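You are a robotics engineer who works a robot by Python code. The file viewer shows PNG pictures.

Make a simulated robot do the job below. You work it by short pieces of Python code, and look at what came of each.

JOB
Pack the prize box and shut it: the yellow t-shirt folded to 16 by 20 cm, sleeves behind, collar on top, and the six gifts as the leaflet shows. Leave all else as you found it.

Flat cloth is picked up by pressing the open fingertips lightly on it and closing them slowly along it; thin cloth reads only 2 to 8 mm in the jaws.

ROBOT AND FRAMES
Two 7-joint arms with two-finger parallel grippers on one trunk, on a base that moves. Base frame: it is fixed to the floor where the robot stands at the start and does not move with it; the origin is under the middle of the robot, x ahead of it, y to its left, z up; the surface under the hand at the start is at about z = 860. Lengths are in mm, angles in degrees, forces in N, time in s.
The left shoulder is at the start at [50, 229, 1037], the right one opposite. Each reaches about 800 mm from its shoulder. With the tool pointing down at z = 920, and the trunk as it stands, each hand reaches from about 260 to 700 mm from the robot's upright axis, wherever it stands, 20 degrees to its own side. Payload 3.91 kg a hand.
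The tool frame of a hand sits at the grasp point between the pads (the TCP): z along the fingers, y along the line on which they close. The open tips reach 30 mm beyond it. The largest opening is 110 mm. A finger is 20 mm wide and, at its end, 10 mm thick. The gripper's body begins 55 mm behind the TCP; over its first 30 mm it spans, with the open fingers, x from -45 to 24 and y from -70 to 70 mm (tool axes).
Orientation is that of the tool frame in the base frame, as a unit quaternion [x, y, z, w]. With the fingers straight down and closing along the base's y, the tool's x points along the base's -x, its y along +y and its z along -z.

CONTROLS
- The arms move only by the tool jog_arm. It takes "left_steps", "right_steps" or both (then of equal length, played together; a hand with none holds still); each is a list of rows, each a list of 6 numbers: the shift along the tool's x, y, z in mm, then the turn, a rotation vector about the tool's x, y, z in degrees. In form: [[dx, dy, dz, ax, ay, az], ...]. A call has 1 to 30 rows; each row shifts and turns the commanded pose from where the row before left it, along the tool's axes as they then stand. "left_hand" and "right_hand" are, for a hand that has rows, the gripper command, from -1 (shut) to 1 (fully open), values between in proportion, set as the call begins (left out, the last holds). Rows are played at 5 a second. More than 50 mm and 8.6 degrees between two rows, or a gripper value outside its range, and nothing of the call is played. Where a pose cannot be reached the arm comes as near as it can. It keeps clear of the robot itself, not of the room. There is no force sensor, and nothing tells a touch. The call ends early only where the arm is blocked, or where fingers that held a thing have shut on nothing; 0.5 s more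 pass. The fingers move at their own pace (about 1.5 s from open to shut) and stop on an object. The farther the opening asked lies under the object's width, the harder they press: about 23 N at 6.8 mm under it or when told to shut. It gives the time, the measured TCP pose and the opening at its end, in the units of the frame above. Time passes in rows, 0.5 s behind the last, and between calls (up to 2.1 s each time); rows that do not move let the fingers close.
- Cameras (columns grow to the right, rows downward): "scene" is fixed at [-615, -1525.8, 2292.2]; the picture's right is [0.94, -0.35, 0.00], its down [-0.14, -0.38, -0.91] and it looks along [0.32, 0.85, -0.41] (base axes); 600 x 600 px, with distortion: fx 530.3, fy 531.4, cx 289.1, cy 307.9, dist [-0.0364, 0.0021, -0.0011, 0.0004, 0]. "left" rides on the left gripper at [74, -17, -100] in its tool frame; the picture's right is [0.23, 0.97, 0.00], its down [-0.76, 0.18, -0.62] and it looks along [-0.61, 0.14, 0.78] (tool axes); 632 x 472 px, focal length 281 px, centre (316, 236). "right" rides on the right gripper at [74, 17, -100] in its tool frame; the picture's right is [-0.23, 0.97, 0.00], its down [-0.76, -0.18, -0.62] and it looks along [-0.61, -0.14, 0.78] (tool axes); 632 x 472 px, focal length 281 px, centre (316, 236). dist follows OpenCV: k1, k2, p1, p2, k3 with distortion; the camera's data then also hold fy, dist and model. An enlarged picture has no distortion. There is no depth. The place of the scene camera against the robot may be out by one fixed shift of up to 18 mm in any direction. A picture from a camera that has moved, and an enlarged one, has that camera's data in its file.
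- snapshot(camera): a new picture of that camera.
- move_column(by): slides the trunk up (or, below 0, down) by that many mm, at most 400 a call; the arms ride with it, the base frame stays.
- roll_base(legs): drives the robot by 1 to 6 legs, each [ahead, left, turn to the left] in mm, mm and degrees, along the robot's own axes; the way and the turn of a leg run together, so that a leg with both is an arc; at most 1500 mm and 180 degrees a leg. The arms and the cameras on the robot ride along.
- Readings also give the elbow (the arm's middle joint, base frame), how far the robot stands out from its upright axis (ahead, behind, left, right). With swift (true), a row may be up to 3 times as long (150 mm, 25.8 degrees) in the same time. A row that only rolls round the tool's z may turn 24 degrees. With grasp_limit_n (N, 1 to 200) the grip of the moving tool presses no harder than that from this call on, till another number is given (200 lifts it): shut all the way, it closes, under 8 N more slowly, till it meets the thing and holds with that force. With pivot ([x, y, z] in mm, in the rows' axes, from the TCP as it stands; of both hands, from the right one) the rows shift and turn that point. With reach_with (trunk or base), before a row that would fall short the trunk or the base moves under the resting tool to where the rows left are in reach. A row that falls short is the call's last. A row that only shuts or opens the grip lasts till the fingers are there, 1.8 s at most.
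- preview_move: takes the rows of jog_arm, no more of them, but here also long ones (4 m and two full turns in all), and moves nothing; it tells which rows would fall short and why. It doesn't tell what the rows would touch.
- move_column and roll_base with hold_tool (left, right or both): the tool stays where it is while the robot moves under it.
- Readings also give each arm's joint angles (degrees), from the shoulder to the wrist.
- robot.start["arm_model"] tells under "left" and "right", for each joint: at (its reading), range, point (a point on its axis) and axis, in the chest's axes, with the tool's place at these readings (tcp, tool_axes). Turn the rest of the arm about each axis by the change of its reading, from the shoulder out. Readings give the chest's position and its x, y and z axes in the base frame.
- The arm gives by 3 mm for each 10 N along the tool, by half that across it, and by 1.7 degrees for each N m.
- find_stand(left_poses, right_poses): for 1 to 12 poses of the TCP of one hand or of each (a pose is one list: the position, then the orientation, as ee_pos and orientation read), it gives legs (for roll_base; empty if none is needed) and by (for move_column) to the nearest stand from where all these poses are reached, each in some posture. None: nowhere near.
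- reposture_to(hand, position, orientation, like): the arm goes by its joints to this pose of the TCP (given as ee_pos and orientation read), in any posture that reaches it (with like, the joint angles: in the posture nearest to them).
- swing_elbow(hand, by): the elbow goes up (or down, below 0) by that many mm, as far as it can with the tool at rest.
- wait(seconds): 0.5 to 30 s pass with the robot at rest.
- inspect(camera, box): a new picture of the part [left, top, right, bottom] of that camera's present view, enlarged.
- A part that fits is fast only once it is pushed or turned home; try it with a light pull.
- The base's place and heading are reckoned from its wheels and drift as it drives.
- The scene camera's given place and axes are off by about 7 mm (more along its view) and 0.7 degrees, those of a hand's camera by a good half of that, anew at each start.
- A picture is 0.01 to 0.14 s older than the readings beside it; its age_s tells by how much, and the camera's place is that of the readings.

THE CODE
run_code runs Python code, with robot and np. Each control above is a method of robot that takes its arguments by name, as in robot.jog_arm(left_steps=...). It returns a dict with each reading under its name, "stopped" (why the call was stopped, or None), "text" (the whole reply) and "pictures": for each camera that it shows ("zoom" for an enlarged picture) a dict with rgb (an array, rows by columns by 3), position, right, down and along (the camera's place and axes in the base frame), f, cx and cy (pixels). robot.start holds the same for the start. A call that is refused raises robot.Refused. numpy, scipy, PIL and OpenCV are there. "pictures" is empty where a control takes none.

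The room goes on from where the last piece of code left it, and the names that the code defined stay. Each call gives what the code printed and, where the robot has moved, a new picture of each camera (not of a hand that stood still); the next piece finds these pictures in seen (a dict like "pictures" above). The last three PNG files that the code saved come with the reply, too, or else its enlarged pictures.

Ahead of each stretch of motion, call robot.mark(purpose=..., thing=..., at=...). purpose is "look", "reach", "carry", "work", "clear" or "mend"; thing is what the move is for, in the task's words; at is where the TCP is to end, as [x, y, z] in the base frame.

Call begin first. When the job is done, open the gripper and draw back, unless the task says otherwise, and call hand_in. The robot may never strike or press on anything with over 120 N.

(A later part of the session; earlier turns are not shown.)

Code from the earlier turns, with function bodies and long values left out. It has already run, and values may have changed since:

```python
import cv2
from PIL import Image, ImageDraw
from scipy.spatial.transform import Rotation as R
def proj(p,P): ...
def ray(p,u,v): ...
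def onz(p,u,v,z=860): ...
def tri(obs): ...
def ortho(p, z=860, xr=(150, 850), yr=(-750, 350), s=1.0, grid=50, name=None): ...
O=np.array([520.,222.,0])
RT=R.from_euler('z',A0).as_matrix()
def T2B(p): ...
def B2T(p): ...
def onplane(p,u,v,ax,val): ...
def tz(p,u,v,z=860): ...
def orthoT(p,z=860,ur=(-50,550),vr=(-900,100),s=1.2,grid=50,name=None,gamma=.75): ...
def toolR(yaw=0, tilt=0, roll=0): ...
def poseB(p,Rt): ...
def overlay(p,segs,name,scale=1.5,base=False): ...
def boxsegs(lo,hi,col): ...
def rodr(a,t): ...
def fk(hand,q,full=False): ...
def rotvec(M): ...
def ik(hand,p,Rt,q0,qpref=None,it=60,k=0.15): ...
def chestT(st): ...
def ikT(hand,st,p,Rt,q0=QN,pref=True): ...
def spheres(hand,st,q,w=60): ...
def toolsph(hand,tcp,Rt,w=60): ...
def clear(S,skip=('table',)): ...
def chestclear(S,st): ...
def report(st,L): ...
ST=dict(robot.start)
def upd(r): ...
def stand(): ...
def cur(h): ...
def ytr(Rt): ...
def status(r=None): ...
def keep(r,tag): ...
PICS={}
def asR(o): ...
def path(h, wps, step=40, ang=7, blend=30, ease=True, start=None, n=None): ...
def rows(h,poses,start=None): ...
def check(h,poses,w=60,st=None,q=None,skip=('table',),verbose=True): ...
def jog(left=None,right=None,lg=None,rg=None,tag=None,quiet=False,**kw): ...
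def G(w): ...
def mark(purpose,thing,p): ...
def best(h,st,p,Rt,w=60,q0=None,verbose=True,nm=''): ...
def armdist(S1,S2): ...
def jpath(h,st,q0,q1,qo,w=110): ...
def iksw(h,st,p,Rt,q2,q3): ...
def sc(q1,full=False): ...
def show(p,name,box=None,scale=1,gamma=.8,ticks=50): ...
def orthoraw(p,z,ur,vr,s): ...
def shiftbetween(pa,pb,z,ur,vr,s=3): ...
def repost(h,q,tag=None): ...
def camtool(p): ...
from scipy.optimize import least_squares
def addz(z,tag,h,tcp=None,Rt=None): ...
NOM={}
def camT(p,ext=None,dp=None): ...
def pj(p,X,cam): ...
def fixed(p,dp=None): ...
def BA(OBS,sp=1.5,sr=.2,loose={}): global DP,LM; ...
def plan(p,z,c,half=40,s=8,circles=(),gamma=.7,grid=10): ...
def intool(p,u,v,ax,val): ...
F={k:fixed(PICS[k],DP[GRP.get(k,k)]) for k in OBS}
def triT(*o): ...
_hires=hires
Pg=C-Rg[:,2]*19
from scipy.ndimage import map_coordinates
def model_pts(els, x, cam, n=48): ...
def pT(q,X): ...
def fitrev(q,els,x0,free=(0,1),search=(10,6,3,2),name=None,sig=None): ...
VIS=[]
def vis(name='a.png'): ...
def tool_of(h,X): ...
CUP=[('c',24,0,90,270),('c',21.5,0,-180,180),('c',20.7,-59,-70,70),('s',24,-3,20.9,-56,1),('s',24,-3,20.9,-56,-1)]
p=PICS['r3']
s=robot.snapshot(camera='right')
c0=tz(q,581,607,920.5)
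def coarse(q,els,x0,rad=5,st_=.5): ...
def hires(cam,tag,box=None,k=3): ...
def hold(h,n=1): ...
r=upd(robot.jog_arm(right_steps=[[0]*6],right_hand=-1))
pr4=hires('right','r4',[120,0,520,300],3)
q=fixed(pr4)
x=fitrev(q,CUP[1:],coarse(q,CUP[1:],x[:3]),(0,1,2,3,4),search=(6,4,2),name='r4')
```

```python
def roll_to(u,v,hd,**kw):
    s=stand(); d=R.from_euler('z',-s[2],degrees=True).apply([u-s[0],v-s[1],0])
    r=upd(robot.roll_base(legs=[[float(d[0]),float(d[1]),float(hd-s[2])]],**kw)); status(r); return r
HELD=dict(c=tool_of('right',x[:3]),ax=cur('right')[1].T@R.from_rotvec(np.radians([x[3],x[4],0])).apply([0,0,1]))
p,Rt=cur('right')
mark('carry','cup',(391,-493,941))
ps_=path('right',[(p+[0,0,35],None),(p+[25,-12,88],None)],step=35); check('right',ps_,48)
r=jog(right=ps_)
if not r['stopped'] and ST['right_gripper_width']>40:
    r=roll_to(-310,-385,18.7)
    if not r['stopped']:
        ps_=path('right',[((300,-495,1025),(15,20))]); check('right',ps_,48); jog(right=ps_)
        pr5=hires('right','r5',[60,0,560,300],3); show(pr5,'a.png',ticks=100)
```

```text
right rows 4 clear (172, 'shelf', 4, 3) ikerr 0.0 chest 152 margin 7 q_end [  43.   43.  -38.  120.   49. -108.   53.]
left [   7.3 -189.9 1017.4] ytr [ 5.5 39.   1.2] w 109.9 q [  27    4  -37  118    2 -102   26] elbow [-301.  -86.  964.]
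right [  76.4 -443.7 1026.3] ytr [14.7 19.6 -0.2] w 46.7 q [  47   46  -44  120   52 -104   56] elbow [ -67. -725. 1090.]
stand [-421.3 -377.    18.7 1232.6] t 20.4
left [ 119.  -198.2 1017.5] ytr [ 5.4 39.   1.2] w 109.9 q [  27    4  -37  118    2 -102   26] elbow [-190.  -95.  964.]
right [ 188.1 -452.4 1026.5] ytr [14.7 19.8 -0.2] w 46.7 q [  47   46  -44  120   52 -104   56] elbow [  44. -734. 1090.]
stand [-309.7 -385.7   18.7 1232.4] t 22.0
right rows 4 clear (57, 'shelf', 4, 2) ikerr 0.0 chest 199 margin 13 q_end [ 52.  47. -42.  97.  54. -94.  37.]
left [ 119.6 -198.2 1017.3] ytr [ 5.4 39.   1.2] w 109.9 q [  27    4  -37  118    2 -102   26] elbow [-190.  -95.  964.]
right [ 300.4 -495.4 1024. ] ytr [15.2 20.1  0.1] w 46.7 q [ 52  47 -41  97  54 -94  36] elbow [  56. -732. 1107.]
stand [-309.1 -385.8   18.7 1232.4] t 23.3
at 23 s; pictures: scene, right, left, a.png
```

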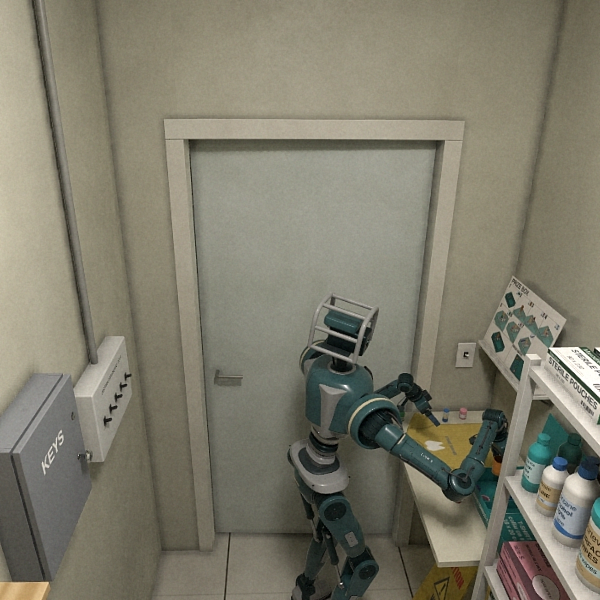

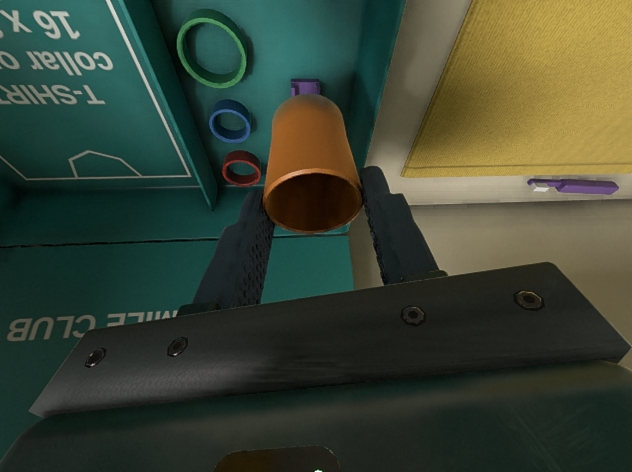

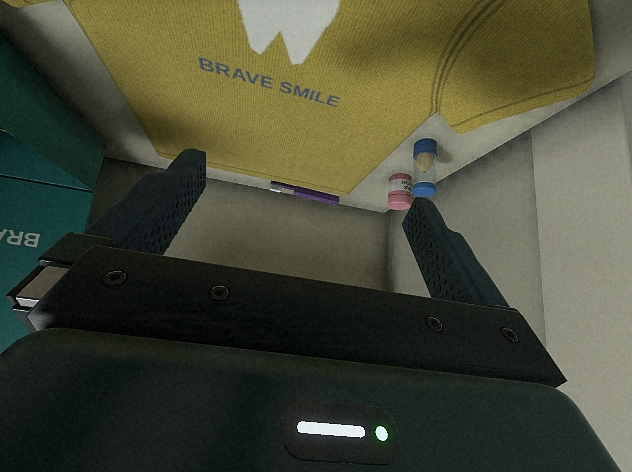

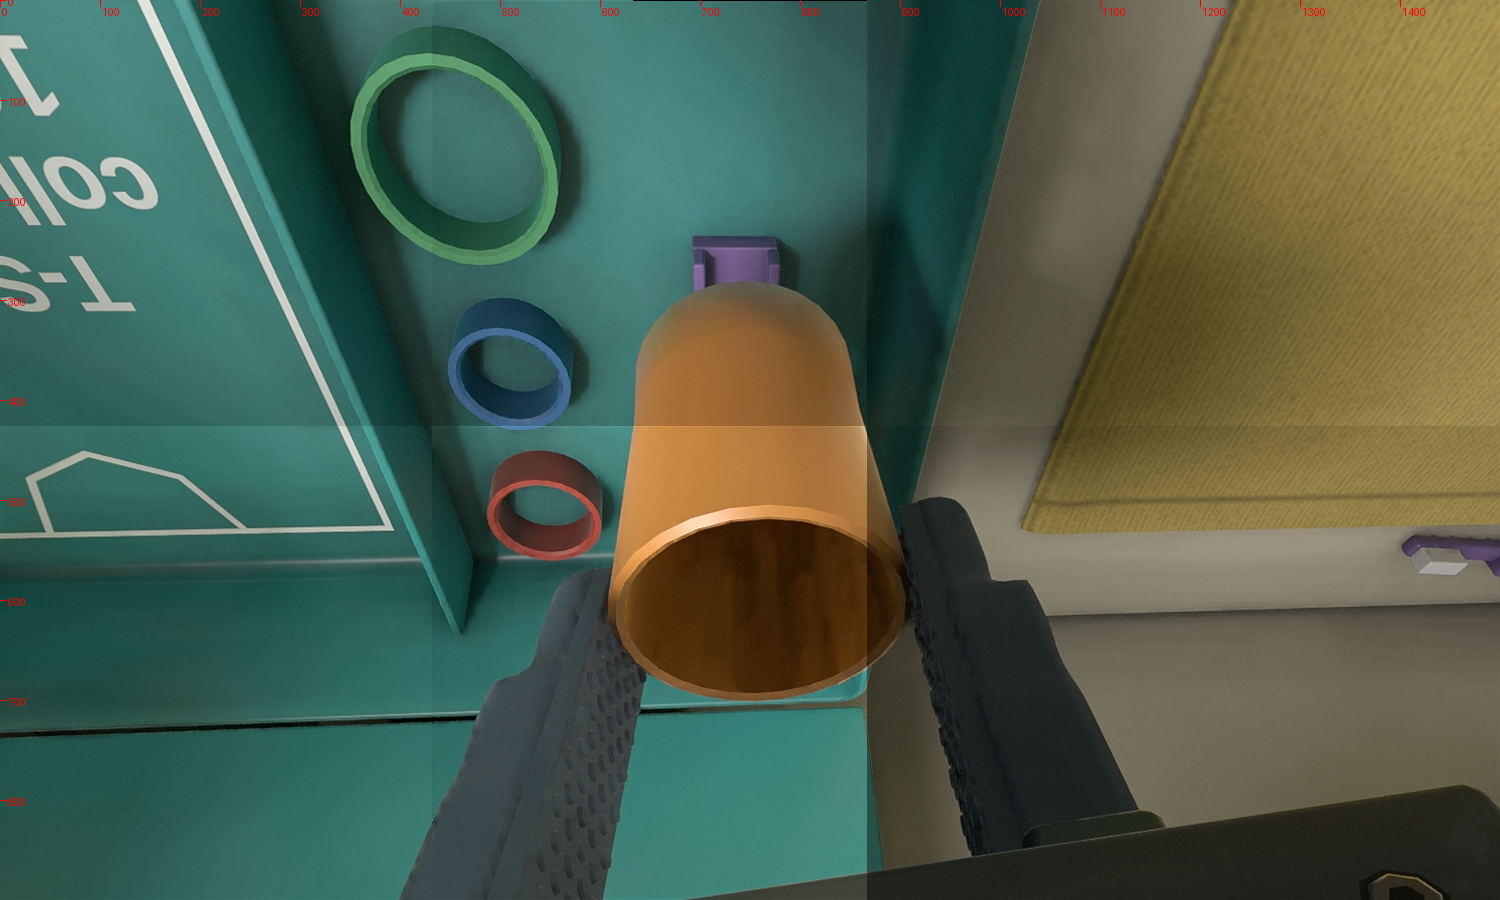

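```python
np.set_printoptions(suppress=True,precision=2,linewidth=170)
RING={'orange':[398.5,-491.6,25.2],'red':[408.3,-555,19],'blue':[353,-555.5,16.7],'green':[297.3,-556.5,22.2],'pink':[240,-557,20.5]}
def ringels(r,h=20): return [('c',r,0,80,280),('c',r-2.6,0,-80,80),('c',r,-h,-70,70)]
f5=fixed(pr5); FIT={}
for nm,q,ks in(('r1',F['r1'],('orange','red','blue','green')),('r5',f5,('red','blue','green'))):
    for k in ks:
        u,v,r=RING[k]; e=ringels(r)[:2]; x=coarse(q,e,[u,v,885],5 if nm=='r5' else 2); x=fitrev(q,e,x,(0,1,5),search=(4,3,2),name=nm+k); FIT[nm,k]=x
vis()
```

```text
r1orange [ 398.26 -491.41  885.      0.      0.     -0.08] med 0.04 inl 1.0
r1red [ 407.96 -554.86  885.      0.      0.     -0.41] med 0.04 inl 1.0
r1blue [ 352.7  -555.67  885.      0.      0.      0.  ] med 0.02 inl 1.0
r1green [ 296.75 -556.42  885.      0.      0.     -0.06] med 0.02 inl 1.0
r5red [ 407.65 -552.29  885.      0.      0.     -0.51] med 0.25 inl 0.98
r5blue [ 353.14 -552.49  885.      0.      0.     -0.24] med 0.28 inl 0.94
r5green [ 298.04 -552.74  885.      0.      0.     -0.38] med 0.31 inl 0.89
at 23 s; pictures: a.png
```

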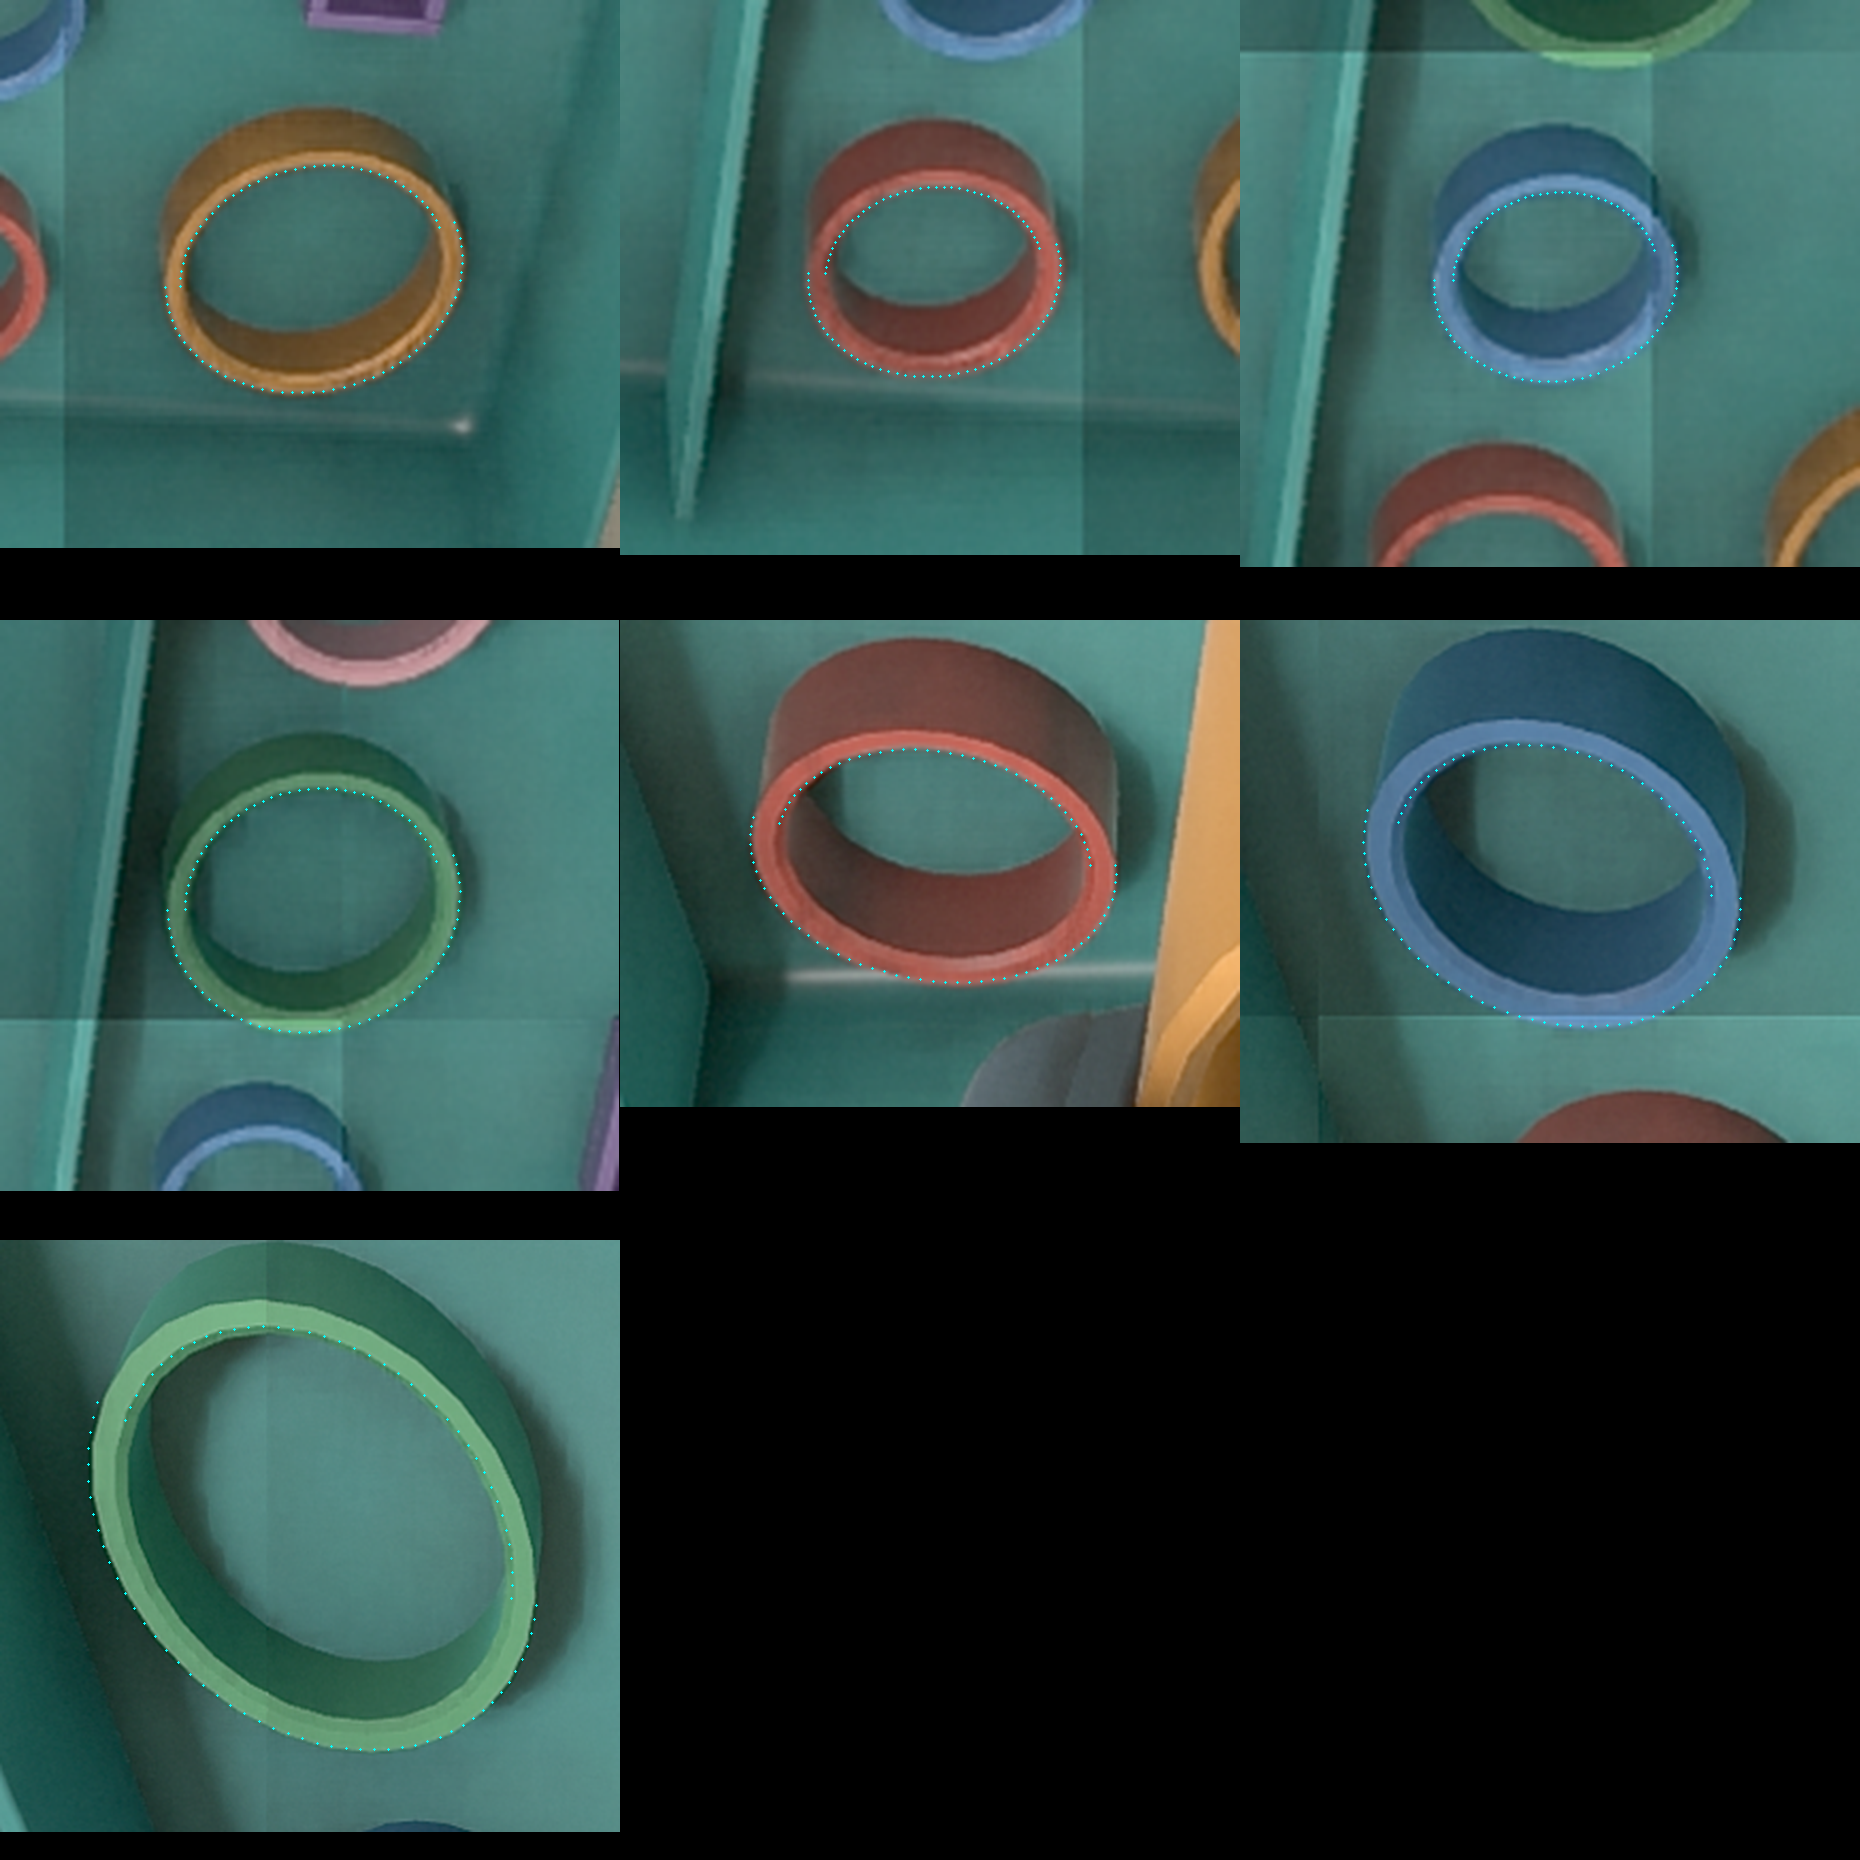

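```python
RING={'orange':[398.26,-491.41,25.1],'red':[407.96,-554.86,18.6],'blue':[352.7,-555.67,16.7],'green':[296.75,-556.42,22.1],'pink':[239.5,-557.2,20.5]}
def place_pose(held,depth,target,yaw):
    # tool pose that stands the held thing upright with its foot (depth below its top) at target
    Rt=toolR(yaw,held.get('tilt',20)); a=Rt@held['ax']; Rt=R.from_rotvec(np.cross(a,[0,0,1.])).as_matrix()@Rt
    return np.array(target,float)-Rt@(held['c']-held['ax']*depth),Rt
q=f5; xs=np.r_[pr5['tcp']+pr5['Rt']@HELD['c'],0.5,-.6,0]
x=fitrev(q,CUP[1:],xs,(0,1,2,3,4),search=(6,4,2),name='r5'); VIS.clear(); print(pr5['Rt'].T@(x[:3]-pr5['tcp']),HELD, pr5['Rt'].T@R.from_rotvec(np.radians([x[3],x[4],0])).apply([0,0,1]))
# the cup stood upright on the table when gripped
HELD['ax']=pr4['Rt'].T@np.array([0,0,1.]); foot=pr4['Rt'].T@(np.array([56.53,-430.95,919.9])-59*R.from_rotvec(np.radians([.55,-.67,0])).apply([0,0,1])-pr4['tcp']); HELD['c']=foot+59*HELD['ax']
P,Rt=place_pose(HELD,59,[401.5,-489.5,882+8],15); print(P,ytr(Rt))
ps_=path('right',[(P+[-25,0,50],Rt),(P+[0,0,20],Rt),(P,Rt)],step=30,blend=15); check('right',ps_,48)
for p_,R_ in ps_: print((p_+R_@foot).round())
```

```text
r5 [ 305.34 -494.38 1005.97    1.07   -1.07    0.  ] med 0.28 inl 0.83
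[ 1.44 -0.4  18.55] {'c': array([ 1.67, -0.43, 18.51]), 'ax': array([-0.32, -0.01, -0.95])} [-0.32 -0.01 -0.95]
[ 396.01 -490.9   966.94] [15.   19.57 -0.16]
right rows 6 clear (22, 'ledge', 10, 3) ikerr 0.0 chest 230 margin 22 q_end [ 58.  35. -46.  65.  49. -81.  21.]
[ 322. -493.  946.]
[ 347. -491.  943.]
[ 372. -490.  939.]
[ 391. -490.  923.]
[ 401. -490.  900.]
[ 402. -490.  890.]
at 23 s; pictures: none, as the robot has not moved
```

```python
mark('carry','cup',P-[0,0,26])
jog(right=ps_)
pr6=hires('right','r6',[60,0,560,300],3); show(pr6,'a.png',ticks=100)
```

```text
left [ 119.8 -198.3 1017.2] ytr [ 5.4 39.   1.2] w 109.9 q [  27    4  -37  118    2 -102   26] elbow [-190.  -95.  964.]
right [ 396.  -491.2  967. ] ytr [14.6 19.4 -0.2] w 46.7 q [ 58  34 -45  65  48 -82  21] elbow [  83. -666. 1106.]
stand [-309.2 -385.4   18.7 1232.5] t 25.0
at 25 s; pictures: scene, right, a.png
```

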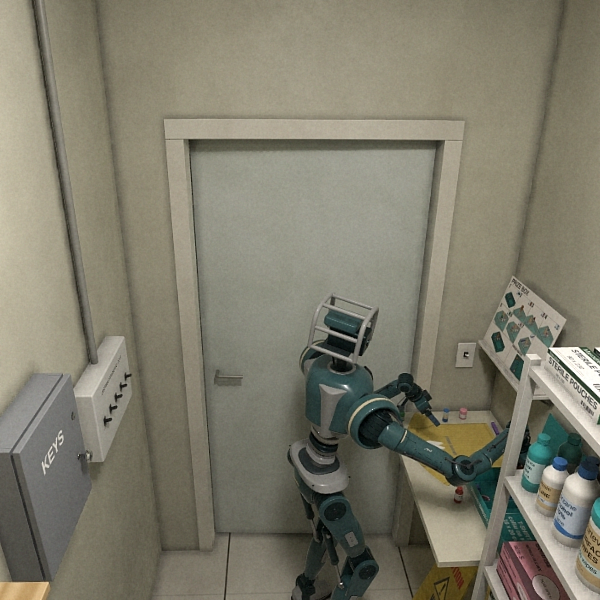

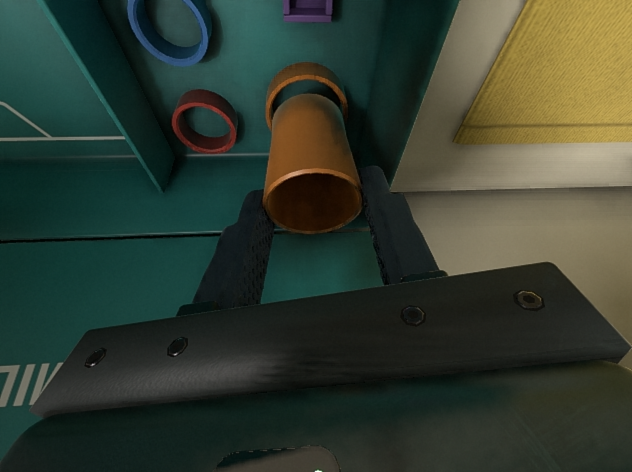

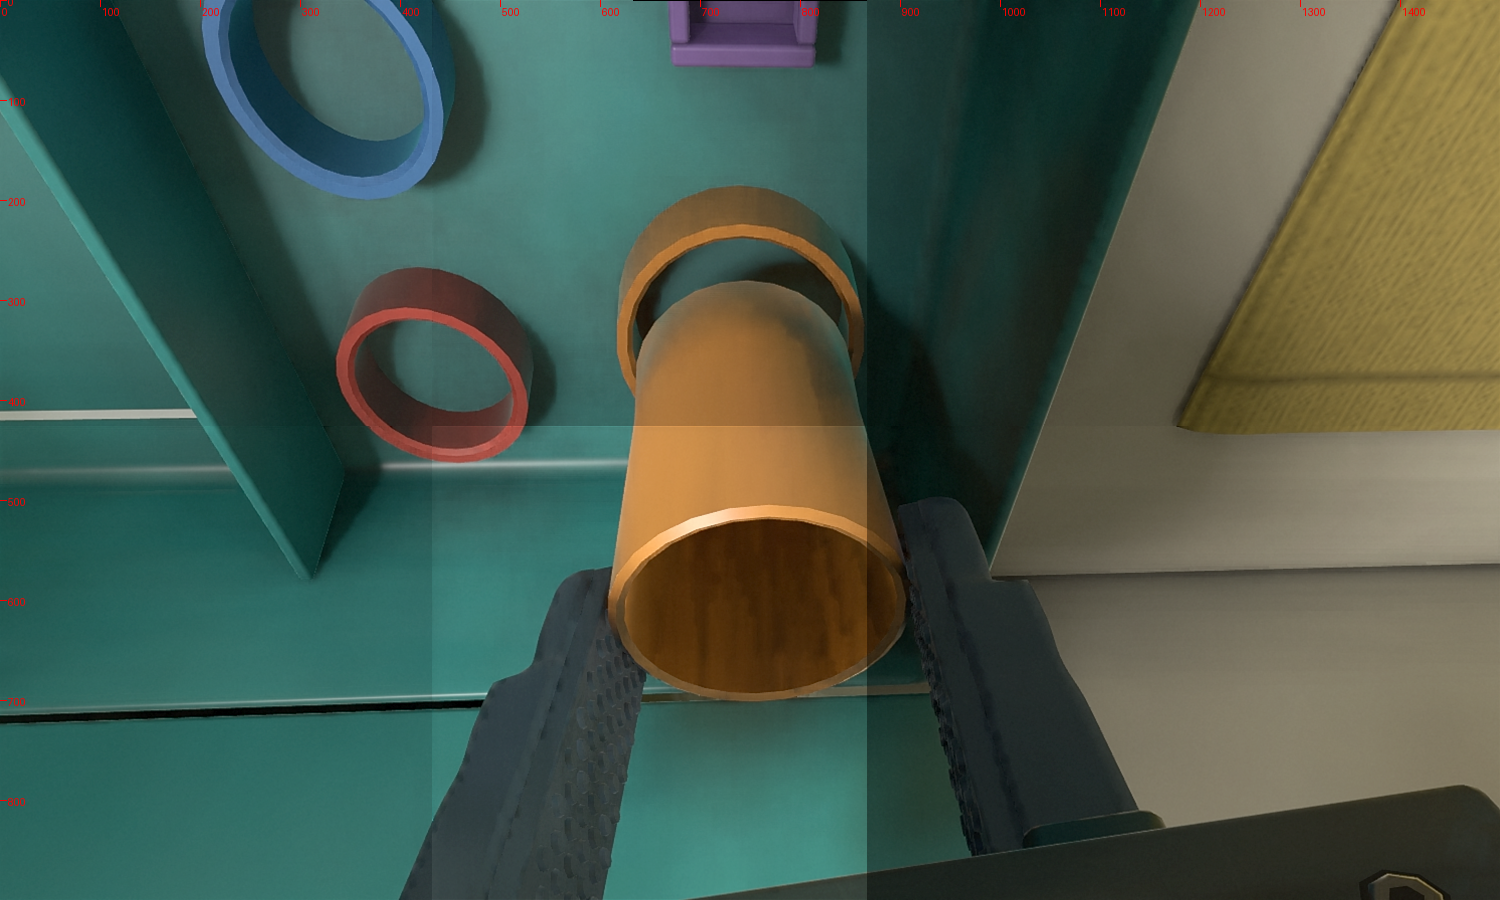

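```python
f6=fixed(pr6)
def rel(r,a=85): return [('c',r,0,-a,a),('c',r-2.6,0,-a+15,a-15)]
for z in(880,882,884):
    e=ringels(18.6)[:2]; a=fitrev(f6,e,coarse(f6,e,[410.6,-553,z],4),(0,1,5),search=(4,3,2),name='red')
    e=[('c',16.7,0,90,230),('c',14.1,0,130,230)]; b=fitrev(f6,e[:1],coarse(f6,e[:1],[355.3,-553.2,z],3),(0,1),search=(4,3,2),name='blue')
    e=rel(25.1,100); c=fitrev(f6,e,coarse(f6,e,[401.5,-489.5,z],4),(0,1,5),search=(4,3,2),name='orange')
    print(z,np.linalg.norm(a[:2]-b[:2]),np.linalg.norm(a[:2]-c[:2]),'model',55.27,np.hypot(9.7,63.45))
    if z!=882: del VIS[-3:]
e=[('c',25.1,0,-80,80)]; print(fitrev(f6,e,[401.5,-489.5,864],(0,1),search=(8,4,2),name='orange foot'))
print('foot',pr6['tcp']+pr6['Rt']@foot)
e=[('c',20.7,0,-75,75),('s',20.7,2,20.7,18,1),('s',20.7,2,20.7,18,-1)];fitrev(f6,e,pr6['tcp']+pr6['Rt']@foot,(0,1,5),search=(5,3,2),name='cup foot')
vis()
```

```text
red [ 410.58 -553.12  880.      0.      0.      0.02] med 0.26 inl 0.79
blue [ 355.62 -553.06  880.      0.      0.      0.  ] med 0.23 inl 1.0
orange [ 400.96 -489.91  880.      0.      0.     -0.18] med 0.37 inl 0.81
880 54.95676074391784 63.93243383441464 model 55.27 64.18716772065893
red [ 408.99 -552.42  882.      0.      0.     -0.19] med 0.36 inl 0.83
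blue [ 354.67 -552.13  882.      0.      0.      0.  ] med 0.43 inl 0.89
orange [ 399.54 -490.03  882.      0.      0.     -0.53] med 0.33 inl 0.85
882 54.326708479927056 63.09711714983991 model 55.27 64.18716772065893
red [ 407.45 -551.7   884.      0.      0.     -0.42] med 0.4 inl 0.83
blue [ 353.75 -551.22  884.      0.      0.      0.  ] med 0.49 inl 0.78
orange [ 398.1  -490.14  884.      0.      0.     -0.89] med 0.28 inl 0.9
884 53.700482123918896 62.263794707808934 model 55.27 64.18716772065893
orange foot [ 402.52 -489.68  864.      0.      0.      0.  ] med 0.22 inl 1.0
[ 402.52 -489.68  864.      0.      0.      0.  ]
foot [ 401.15 -489.84  890.09]
cup foot [ 401.46 -489.9   890.09    0.      0.      0.41] med 0.16 inl 0.98
at 25 s; pictures: a.png
```

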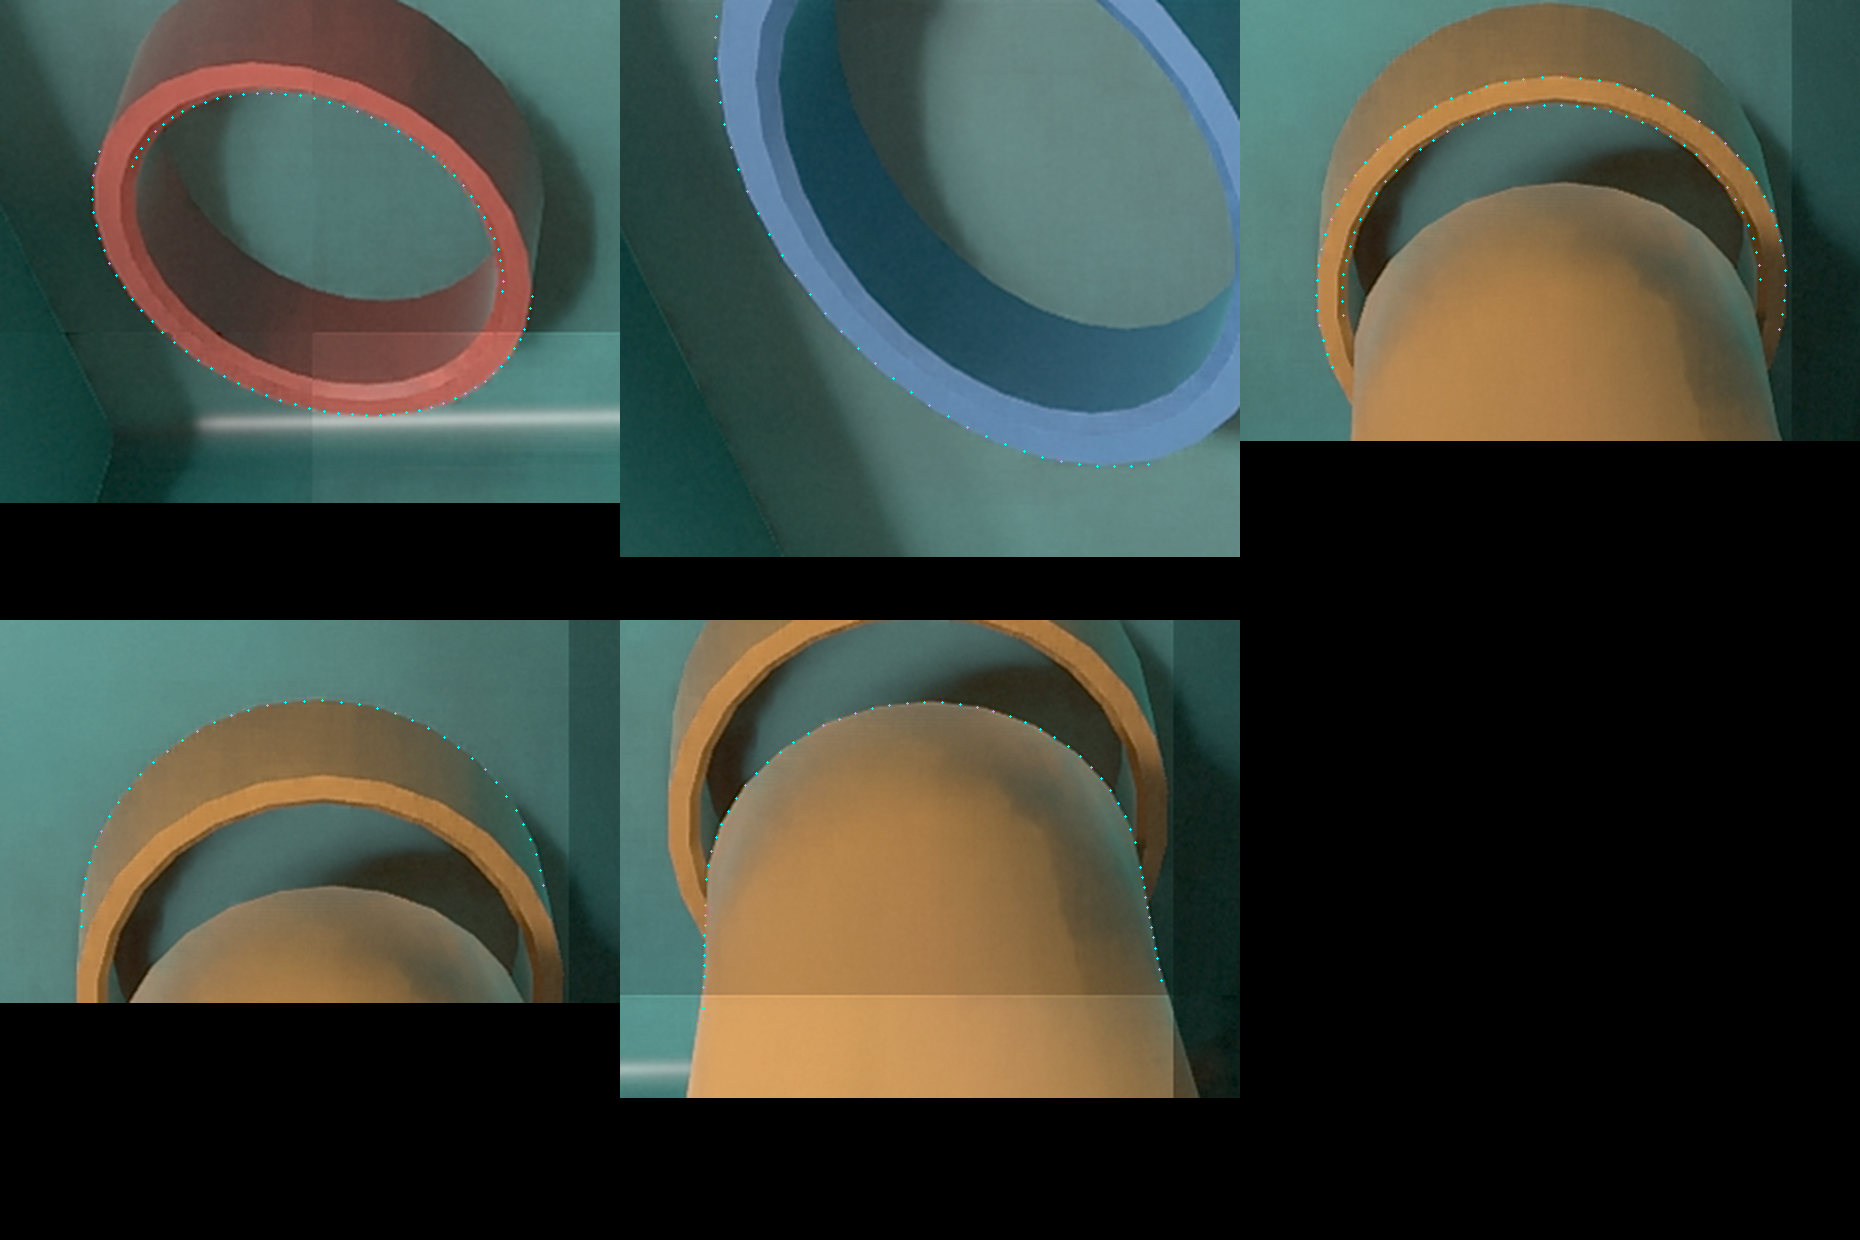

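```python
def shift(h,ds,g=None,**kw):
    p,Rt=cur(h); out=[]
    for d in ds: p=p+np.array(d,float); out.append((p,Rt))
    return jog(**{h:out,h[0]+'g':g},**kw)
z0=cur('right')[0].copy()
mark('work','cup',z0-[0,0,28])
shift('right',[(0,0,-7),(0,0,-6),(0,0,-5),(0,0,-4),(0,0,-3),(0,0,-2),(0,0,-1.5)])
print('moved',cur('right')[0]-z0)
pr7=hires('right','r7',[60,0,560,300],3); show(pr7,'a.png',ticks=100)
f7=fixed(pr7)
x=fitrev(f7,CUP[1:2]+[('s',23.6,-5,21.3,-35,1),('s',23.6,-5,21.3,-35,-1)],np.r_[pr7['tcp']+pr7['Rt']@HELD['c']],(0,1,2),search=(6,4,2),name='cup'); print(pr7['Rt'].T@(x[:3]-pr7['tcp']),HELD['c'])
e=ringels(18.6)[:2]; a=fitrev(f7,e,coarse(f7,e,[411,-553,879.5],4),(0,1,2),search=(4,3,2),name='red'); vis('b.png')
```

```text
left [ 119.3 -198.2 1017.6] ytr [ 5.4 39.   1.2] w 109.9 q [  27    4  -37  118    2 -102   26] elbow [-190.  -95.  964.]
right [ 396.3 -490.9  942.7] ytr [14.6 19.6 -0.2] w 46.7 q [ 56  33 -45  63  47 -79  20] elbow [  80. -663. 1097.]
stand [-309.8 -385.4   18.7 1232.6] t 26.5
moved [  0.31   0.32 -24.3 ]
cup [ 400.13 -490.05  925.2     0.      0.      0.  ] med 0.3 inl 0.96
[ 1.93 -0.23 17.69] [ 0.68 -0.01 18.8 ]
red [ 409.85 -553.05  880.36    0.      0.      0.  ] med 0.5 inl 0.79
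at 27 s; pictures: scene, right, a.png, b.png
```

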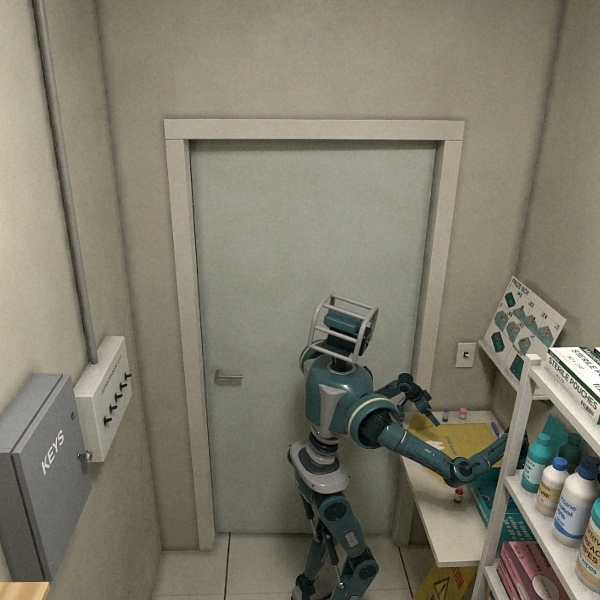

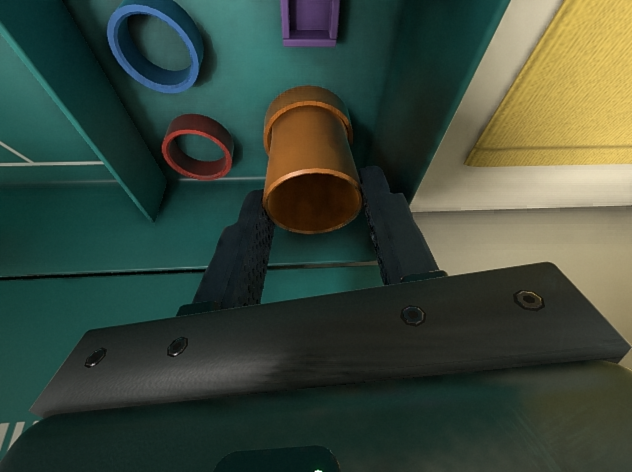

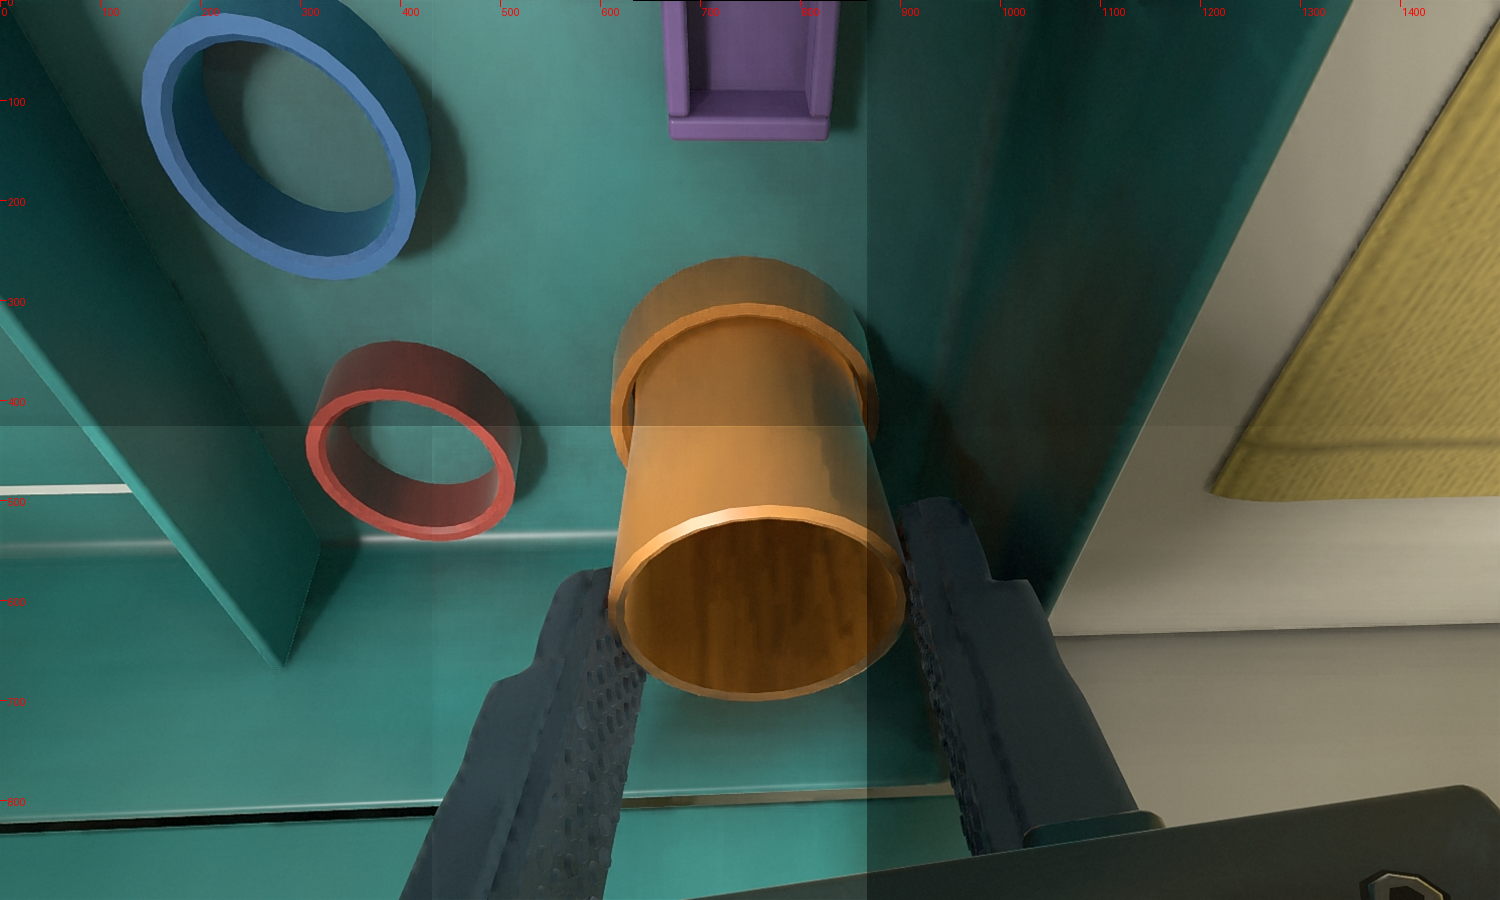

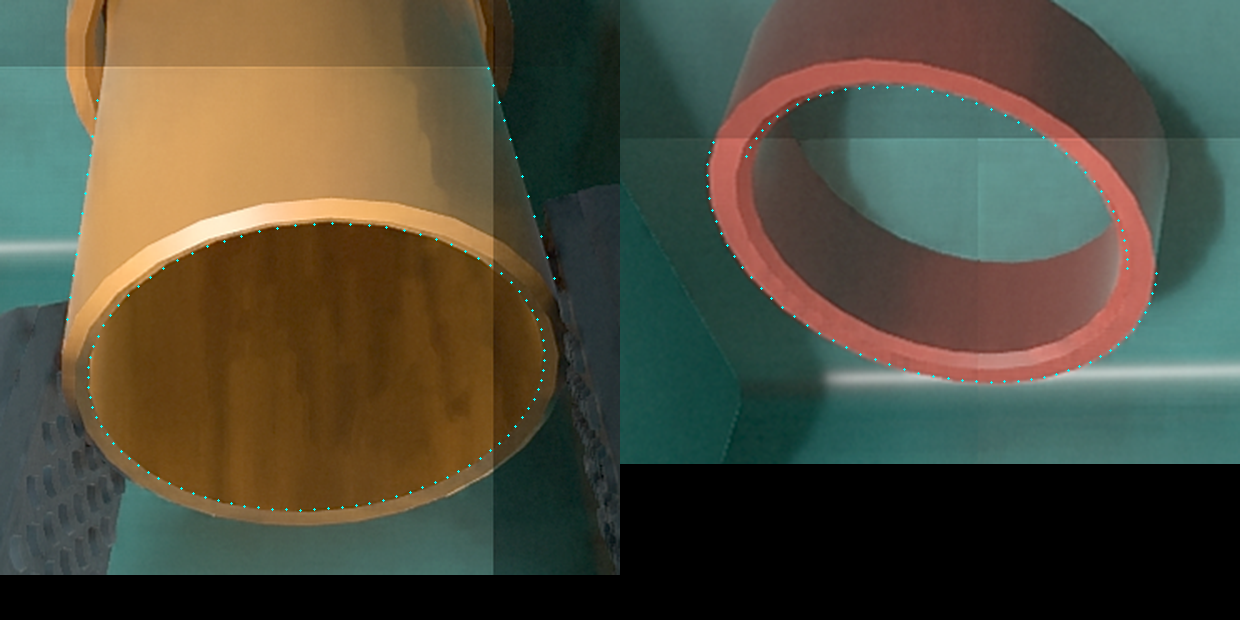

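```python
z1=cur('right')[0].copy()
mark('work','cup',z1)
shift('right',[(0,0,4.2),(0,0,2.6)])
print('moved',cur('right')[0]-z1)
pr8=hires('right','r8',[60,0,560,300],3); show(pr8,'a.png',ticks=100)
f8=fixed(pr8)
e=ringels(18.6)[:2]; a=fitrev(f8,e,coarse(f8,e,[410,-553,880.36],2),(0,1),search=(4,3,2),name='red'); VIS.clear()
```

```text
left [ 119.8 -198.2 1017.2] ytr [ 5.4 38.9  1.2] w 109.9 q [  27    4  -37  118    2 -103   26] elbow [-190.  -95.  964.]
right [ 396.4 -490.7  945.8] ytr [14.6 19.4 -0.2] w 46.7 q [ 57  34 -45  63  47 -79  20] elbow [  81. -664. 1098.]
stand [-309.1 -385.7   18.7 1232.5] t 27.3
moved [0.06 0.13 3.1 ]
red [ 409.99 -553.12  880.36    0.      0.      0.  ] med 0.5 inl 0.83
at 27 s; pictures: scene, right, a.png
```

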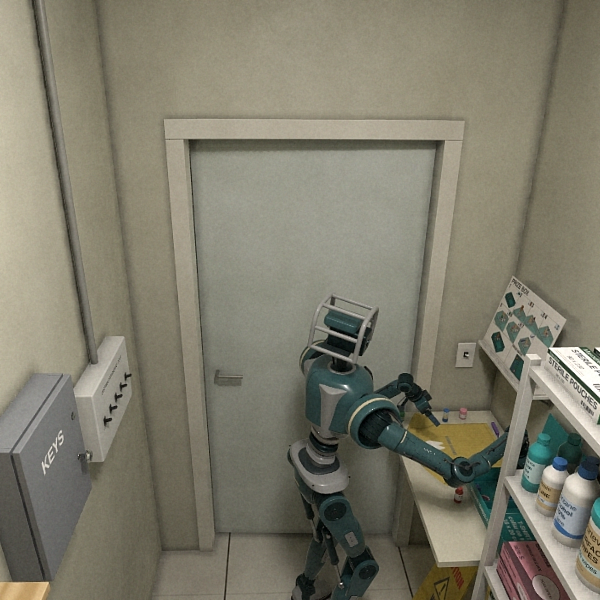

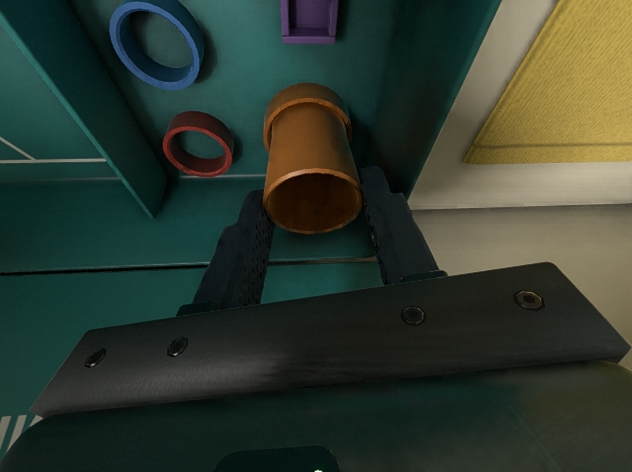

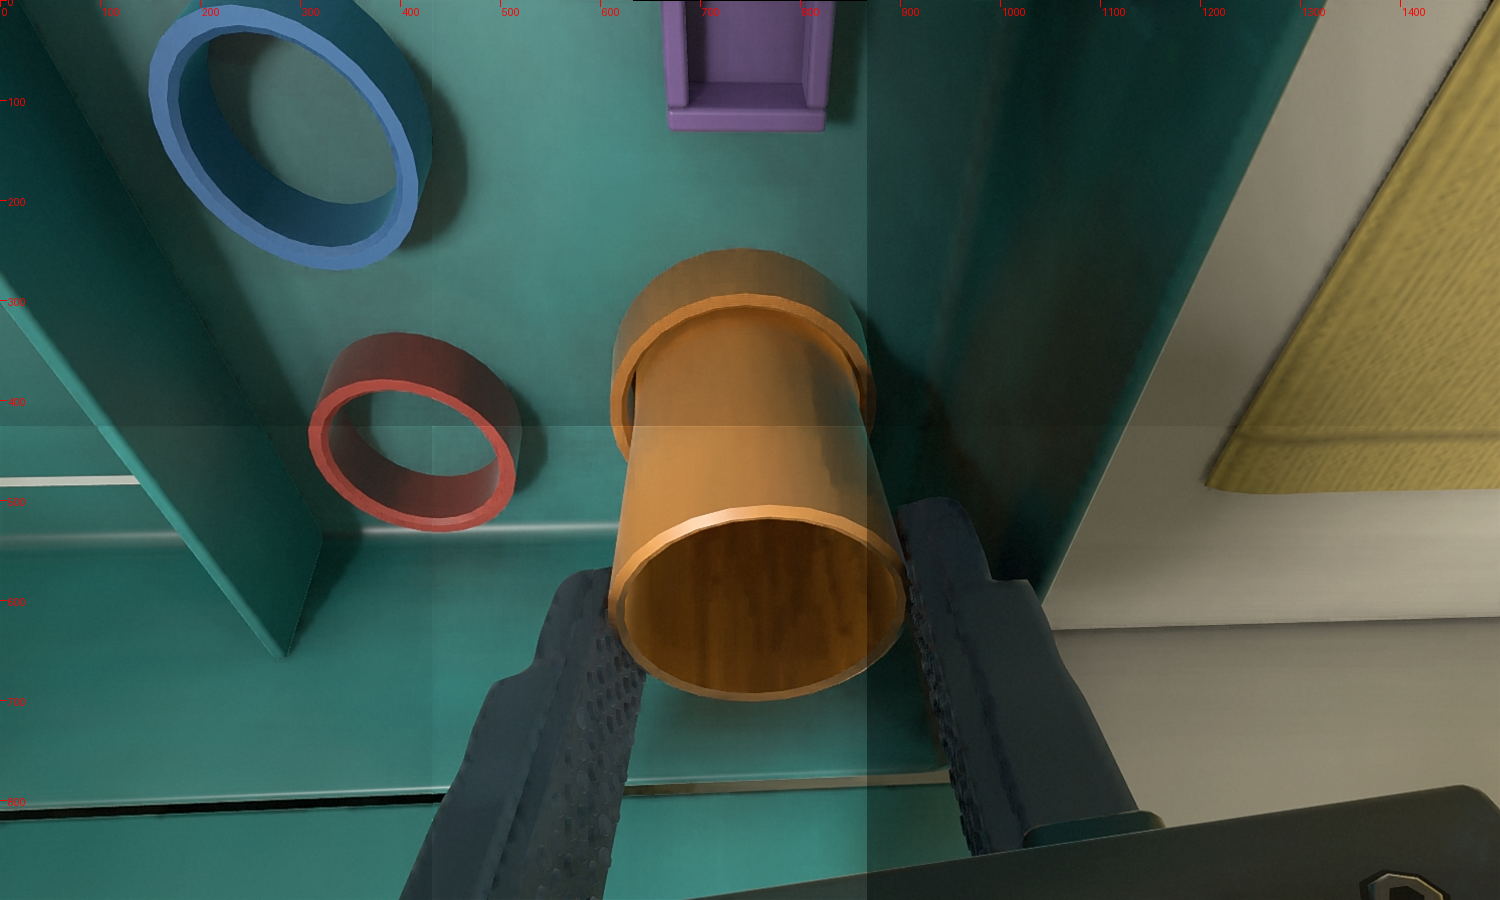

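```python
for nm,q in(('r6',f6),('r7',f7)):
    e=ringels(18.6)[:2]; a=fitrev(q,e,coarse(q,e,[410.5,-553,880],2),(0,1,5),search=(4,3,2),name='red top'); VIS.pop()
    b=fitrev(q,[('c',18.6+a[5],0,-70,70)],[a[0],a[1],865],(2,),search=(10,4,2),name='red outer foot')
    b=fitrev(q,[('c',15.3,0,130,230)],[a[0],a[1],865],(2,),search=(10,4,2),name='red inner foot')
    e=rel(25.1,95); c=fitrev(q,e,coarse(q,e,[401,-489.9,880],2),(0,1,5),search=(4,3,2),name='orange'); VIS.pop()
    b=fitrev(q,[('c',25.1+c[5],0,-70,70)],[c[0],c[1],865],(2,),search=(10,4,2),name='orange foot')
vis()
print('foot when pressed',pr7['tcp']+pr7['Rt']@foot)
r=robot.inspect(camera='scene',box=[503,300,533,330])['pictures']['zoom'];Image.fromarray(r['rgb']).save('b.png')
```

```text
red top [ 410.58 -553.12  880.      0.      0.      0.01] med 0.27 inl 0.79
red outer foot [ 410.58 -553.12  866.55    0.      0.      0.  ] med 0.08 inl 0.94
red inner foot [ 410.58 -553.12  866.81    0.      0.      0.  ] med 0.42 inl 1.0
orange [ 400.86 -489.91  880.      0.      0.     -0.27] med 0.26 inl 0.89
orange foot [ 400.86 -489.91  866.85    0.      0.      0.  ] med 0.25 inl 1.0
red top [ 410.18 -553.2   880.      0.      0.      0.05] med 0.49 inl 0.83
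red outer foot [ 410.18 -553.2   866.71    0.      0.      0.  ] med 0.07 inl 0.94
red inner foot [ 410.18 -553.2   866.84    0.      0.      0.  ] med 0.51 inl 1.0
orange [ 400.63 -490.34  880.      0.      0.     -0.12] med 0.72 inl 0.76
orange foot [ 400.63 -490.34  867.01    0.      0.      0.  ] med 0.49 inl 0.78
foot when pressed [ 401.63 -489.57  865.57]
at 27 s; pictures: a.png, b.png
```

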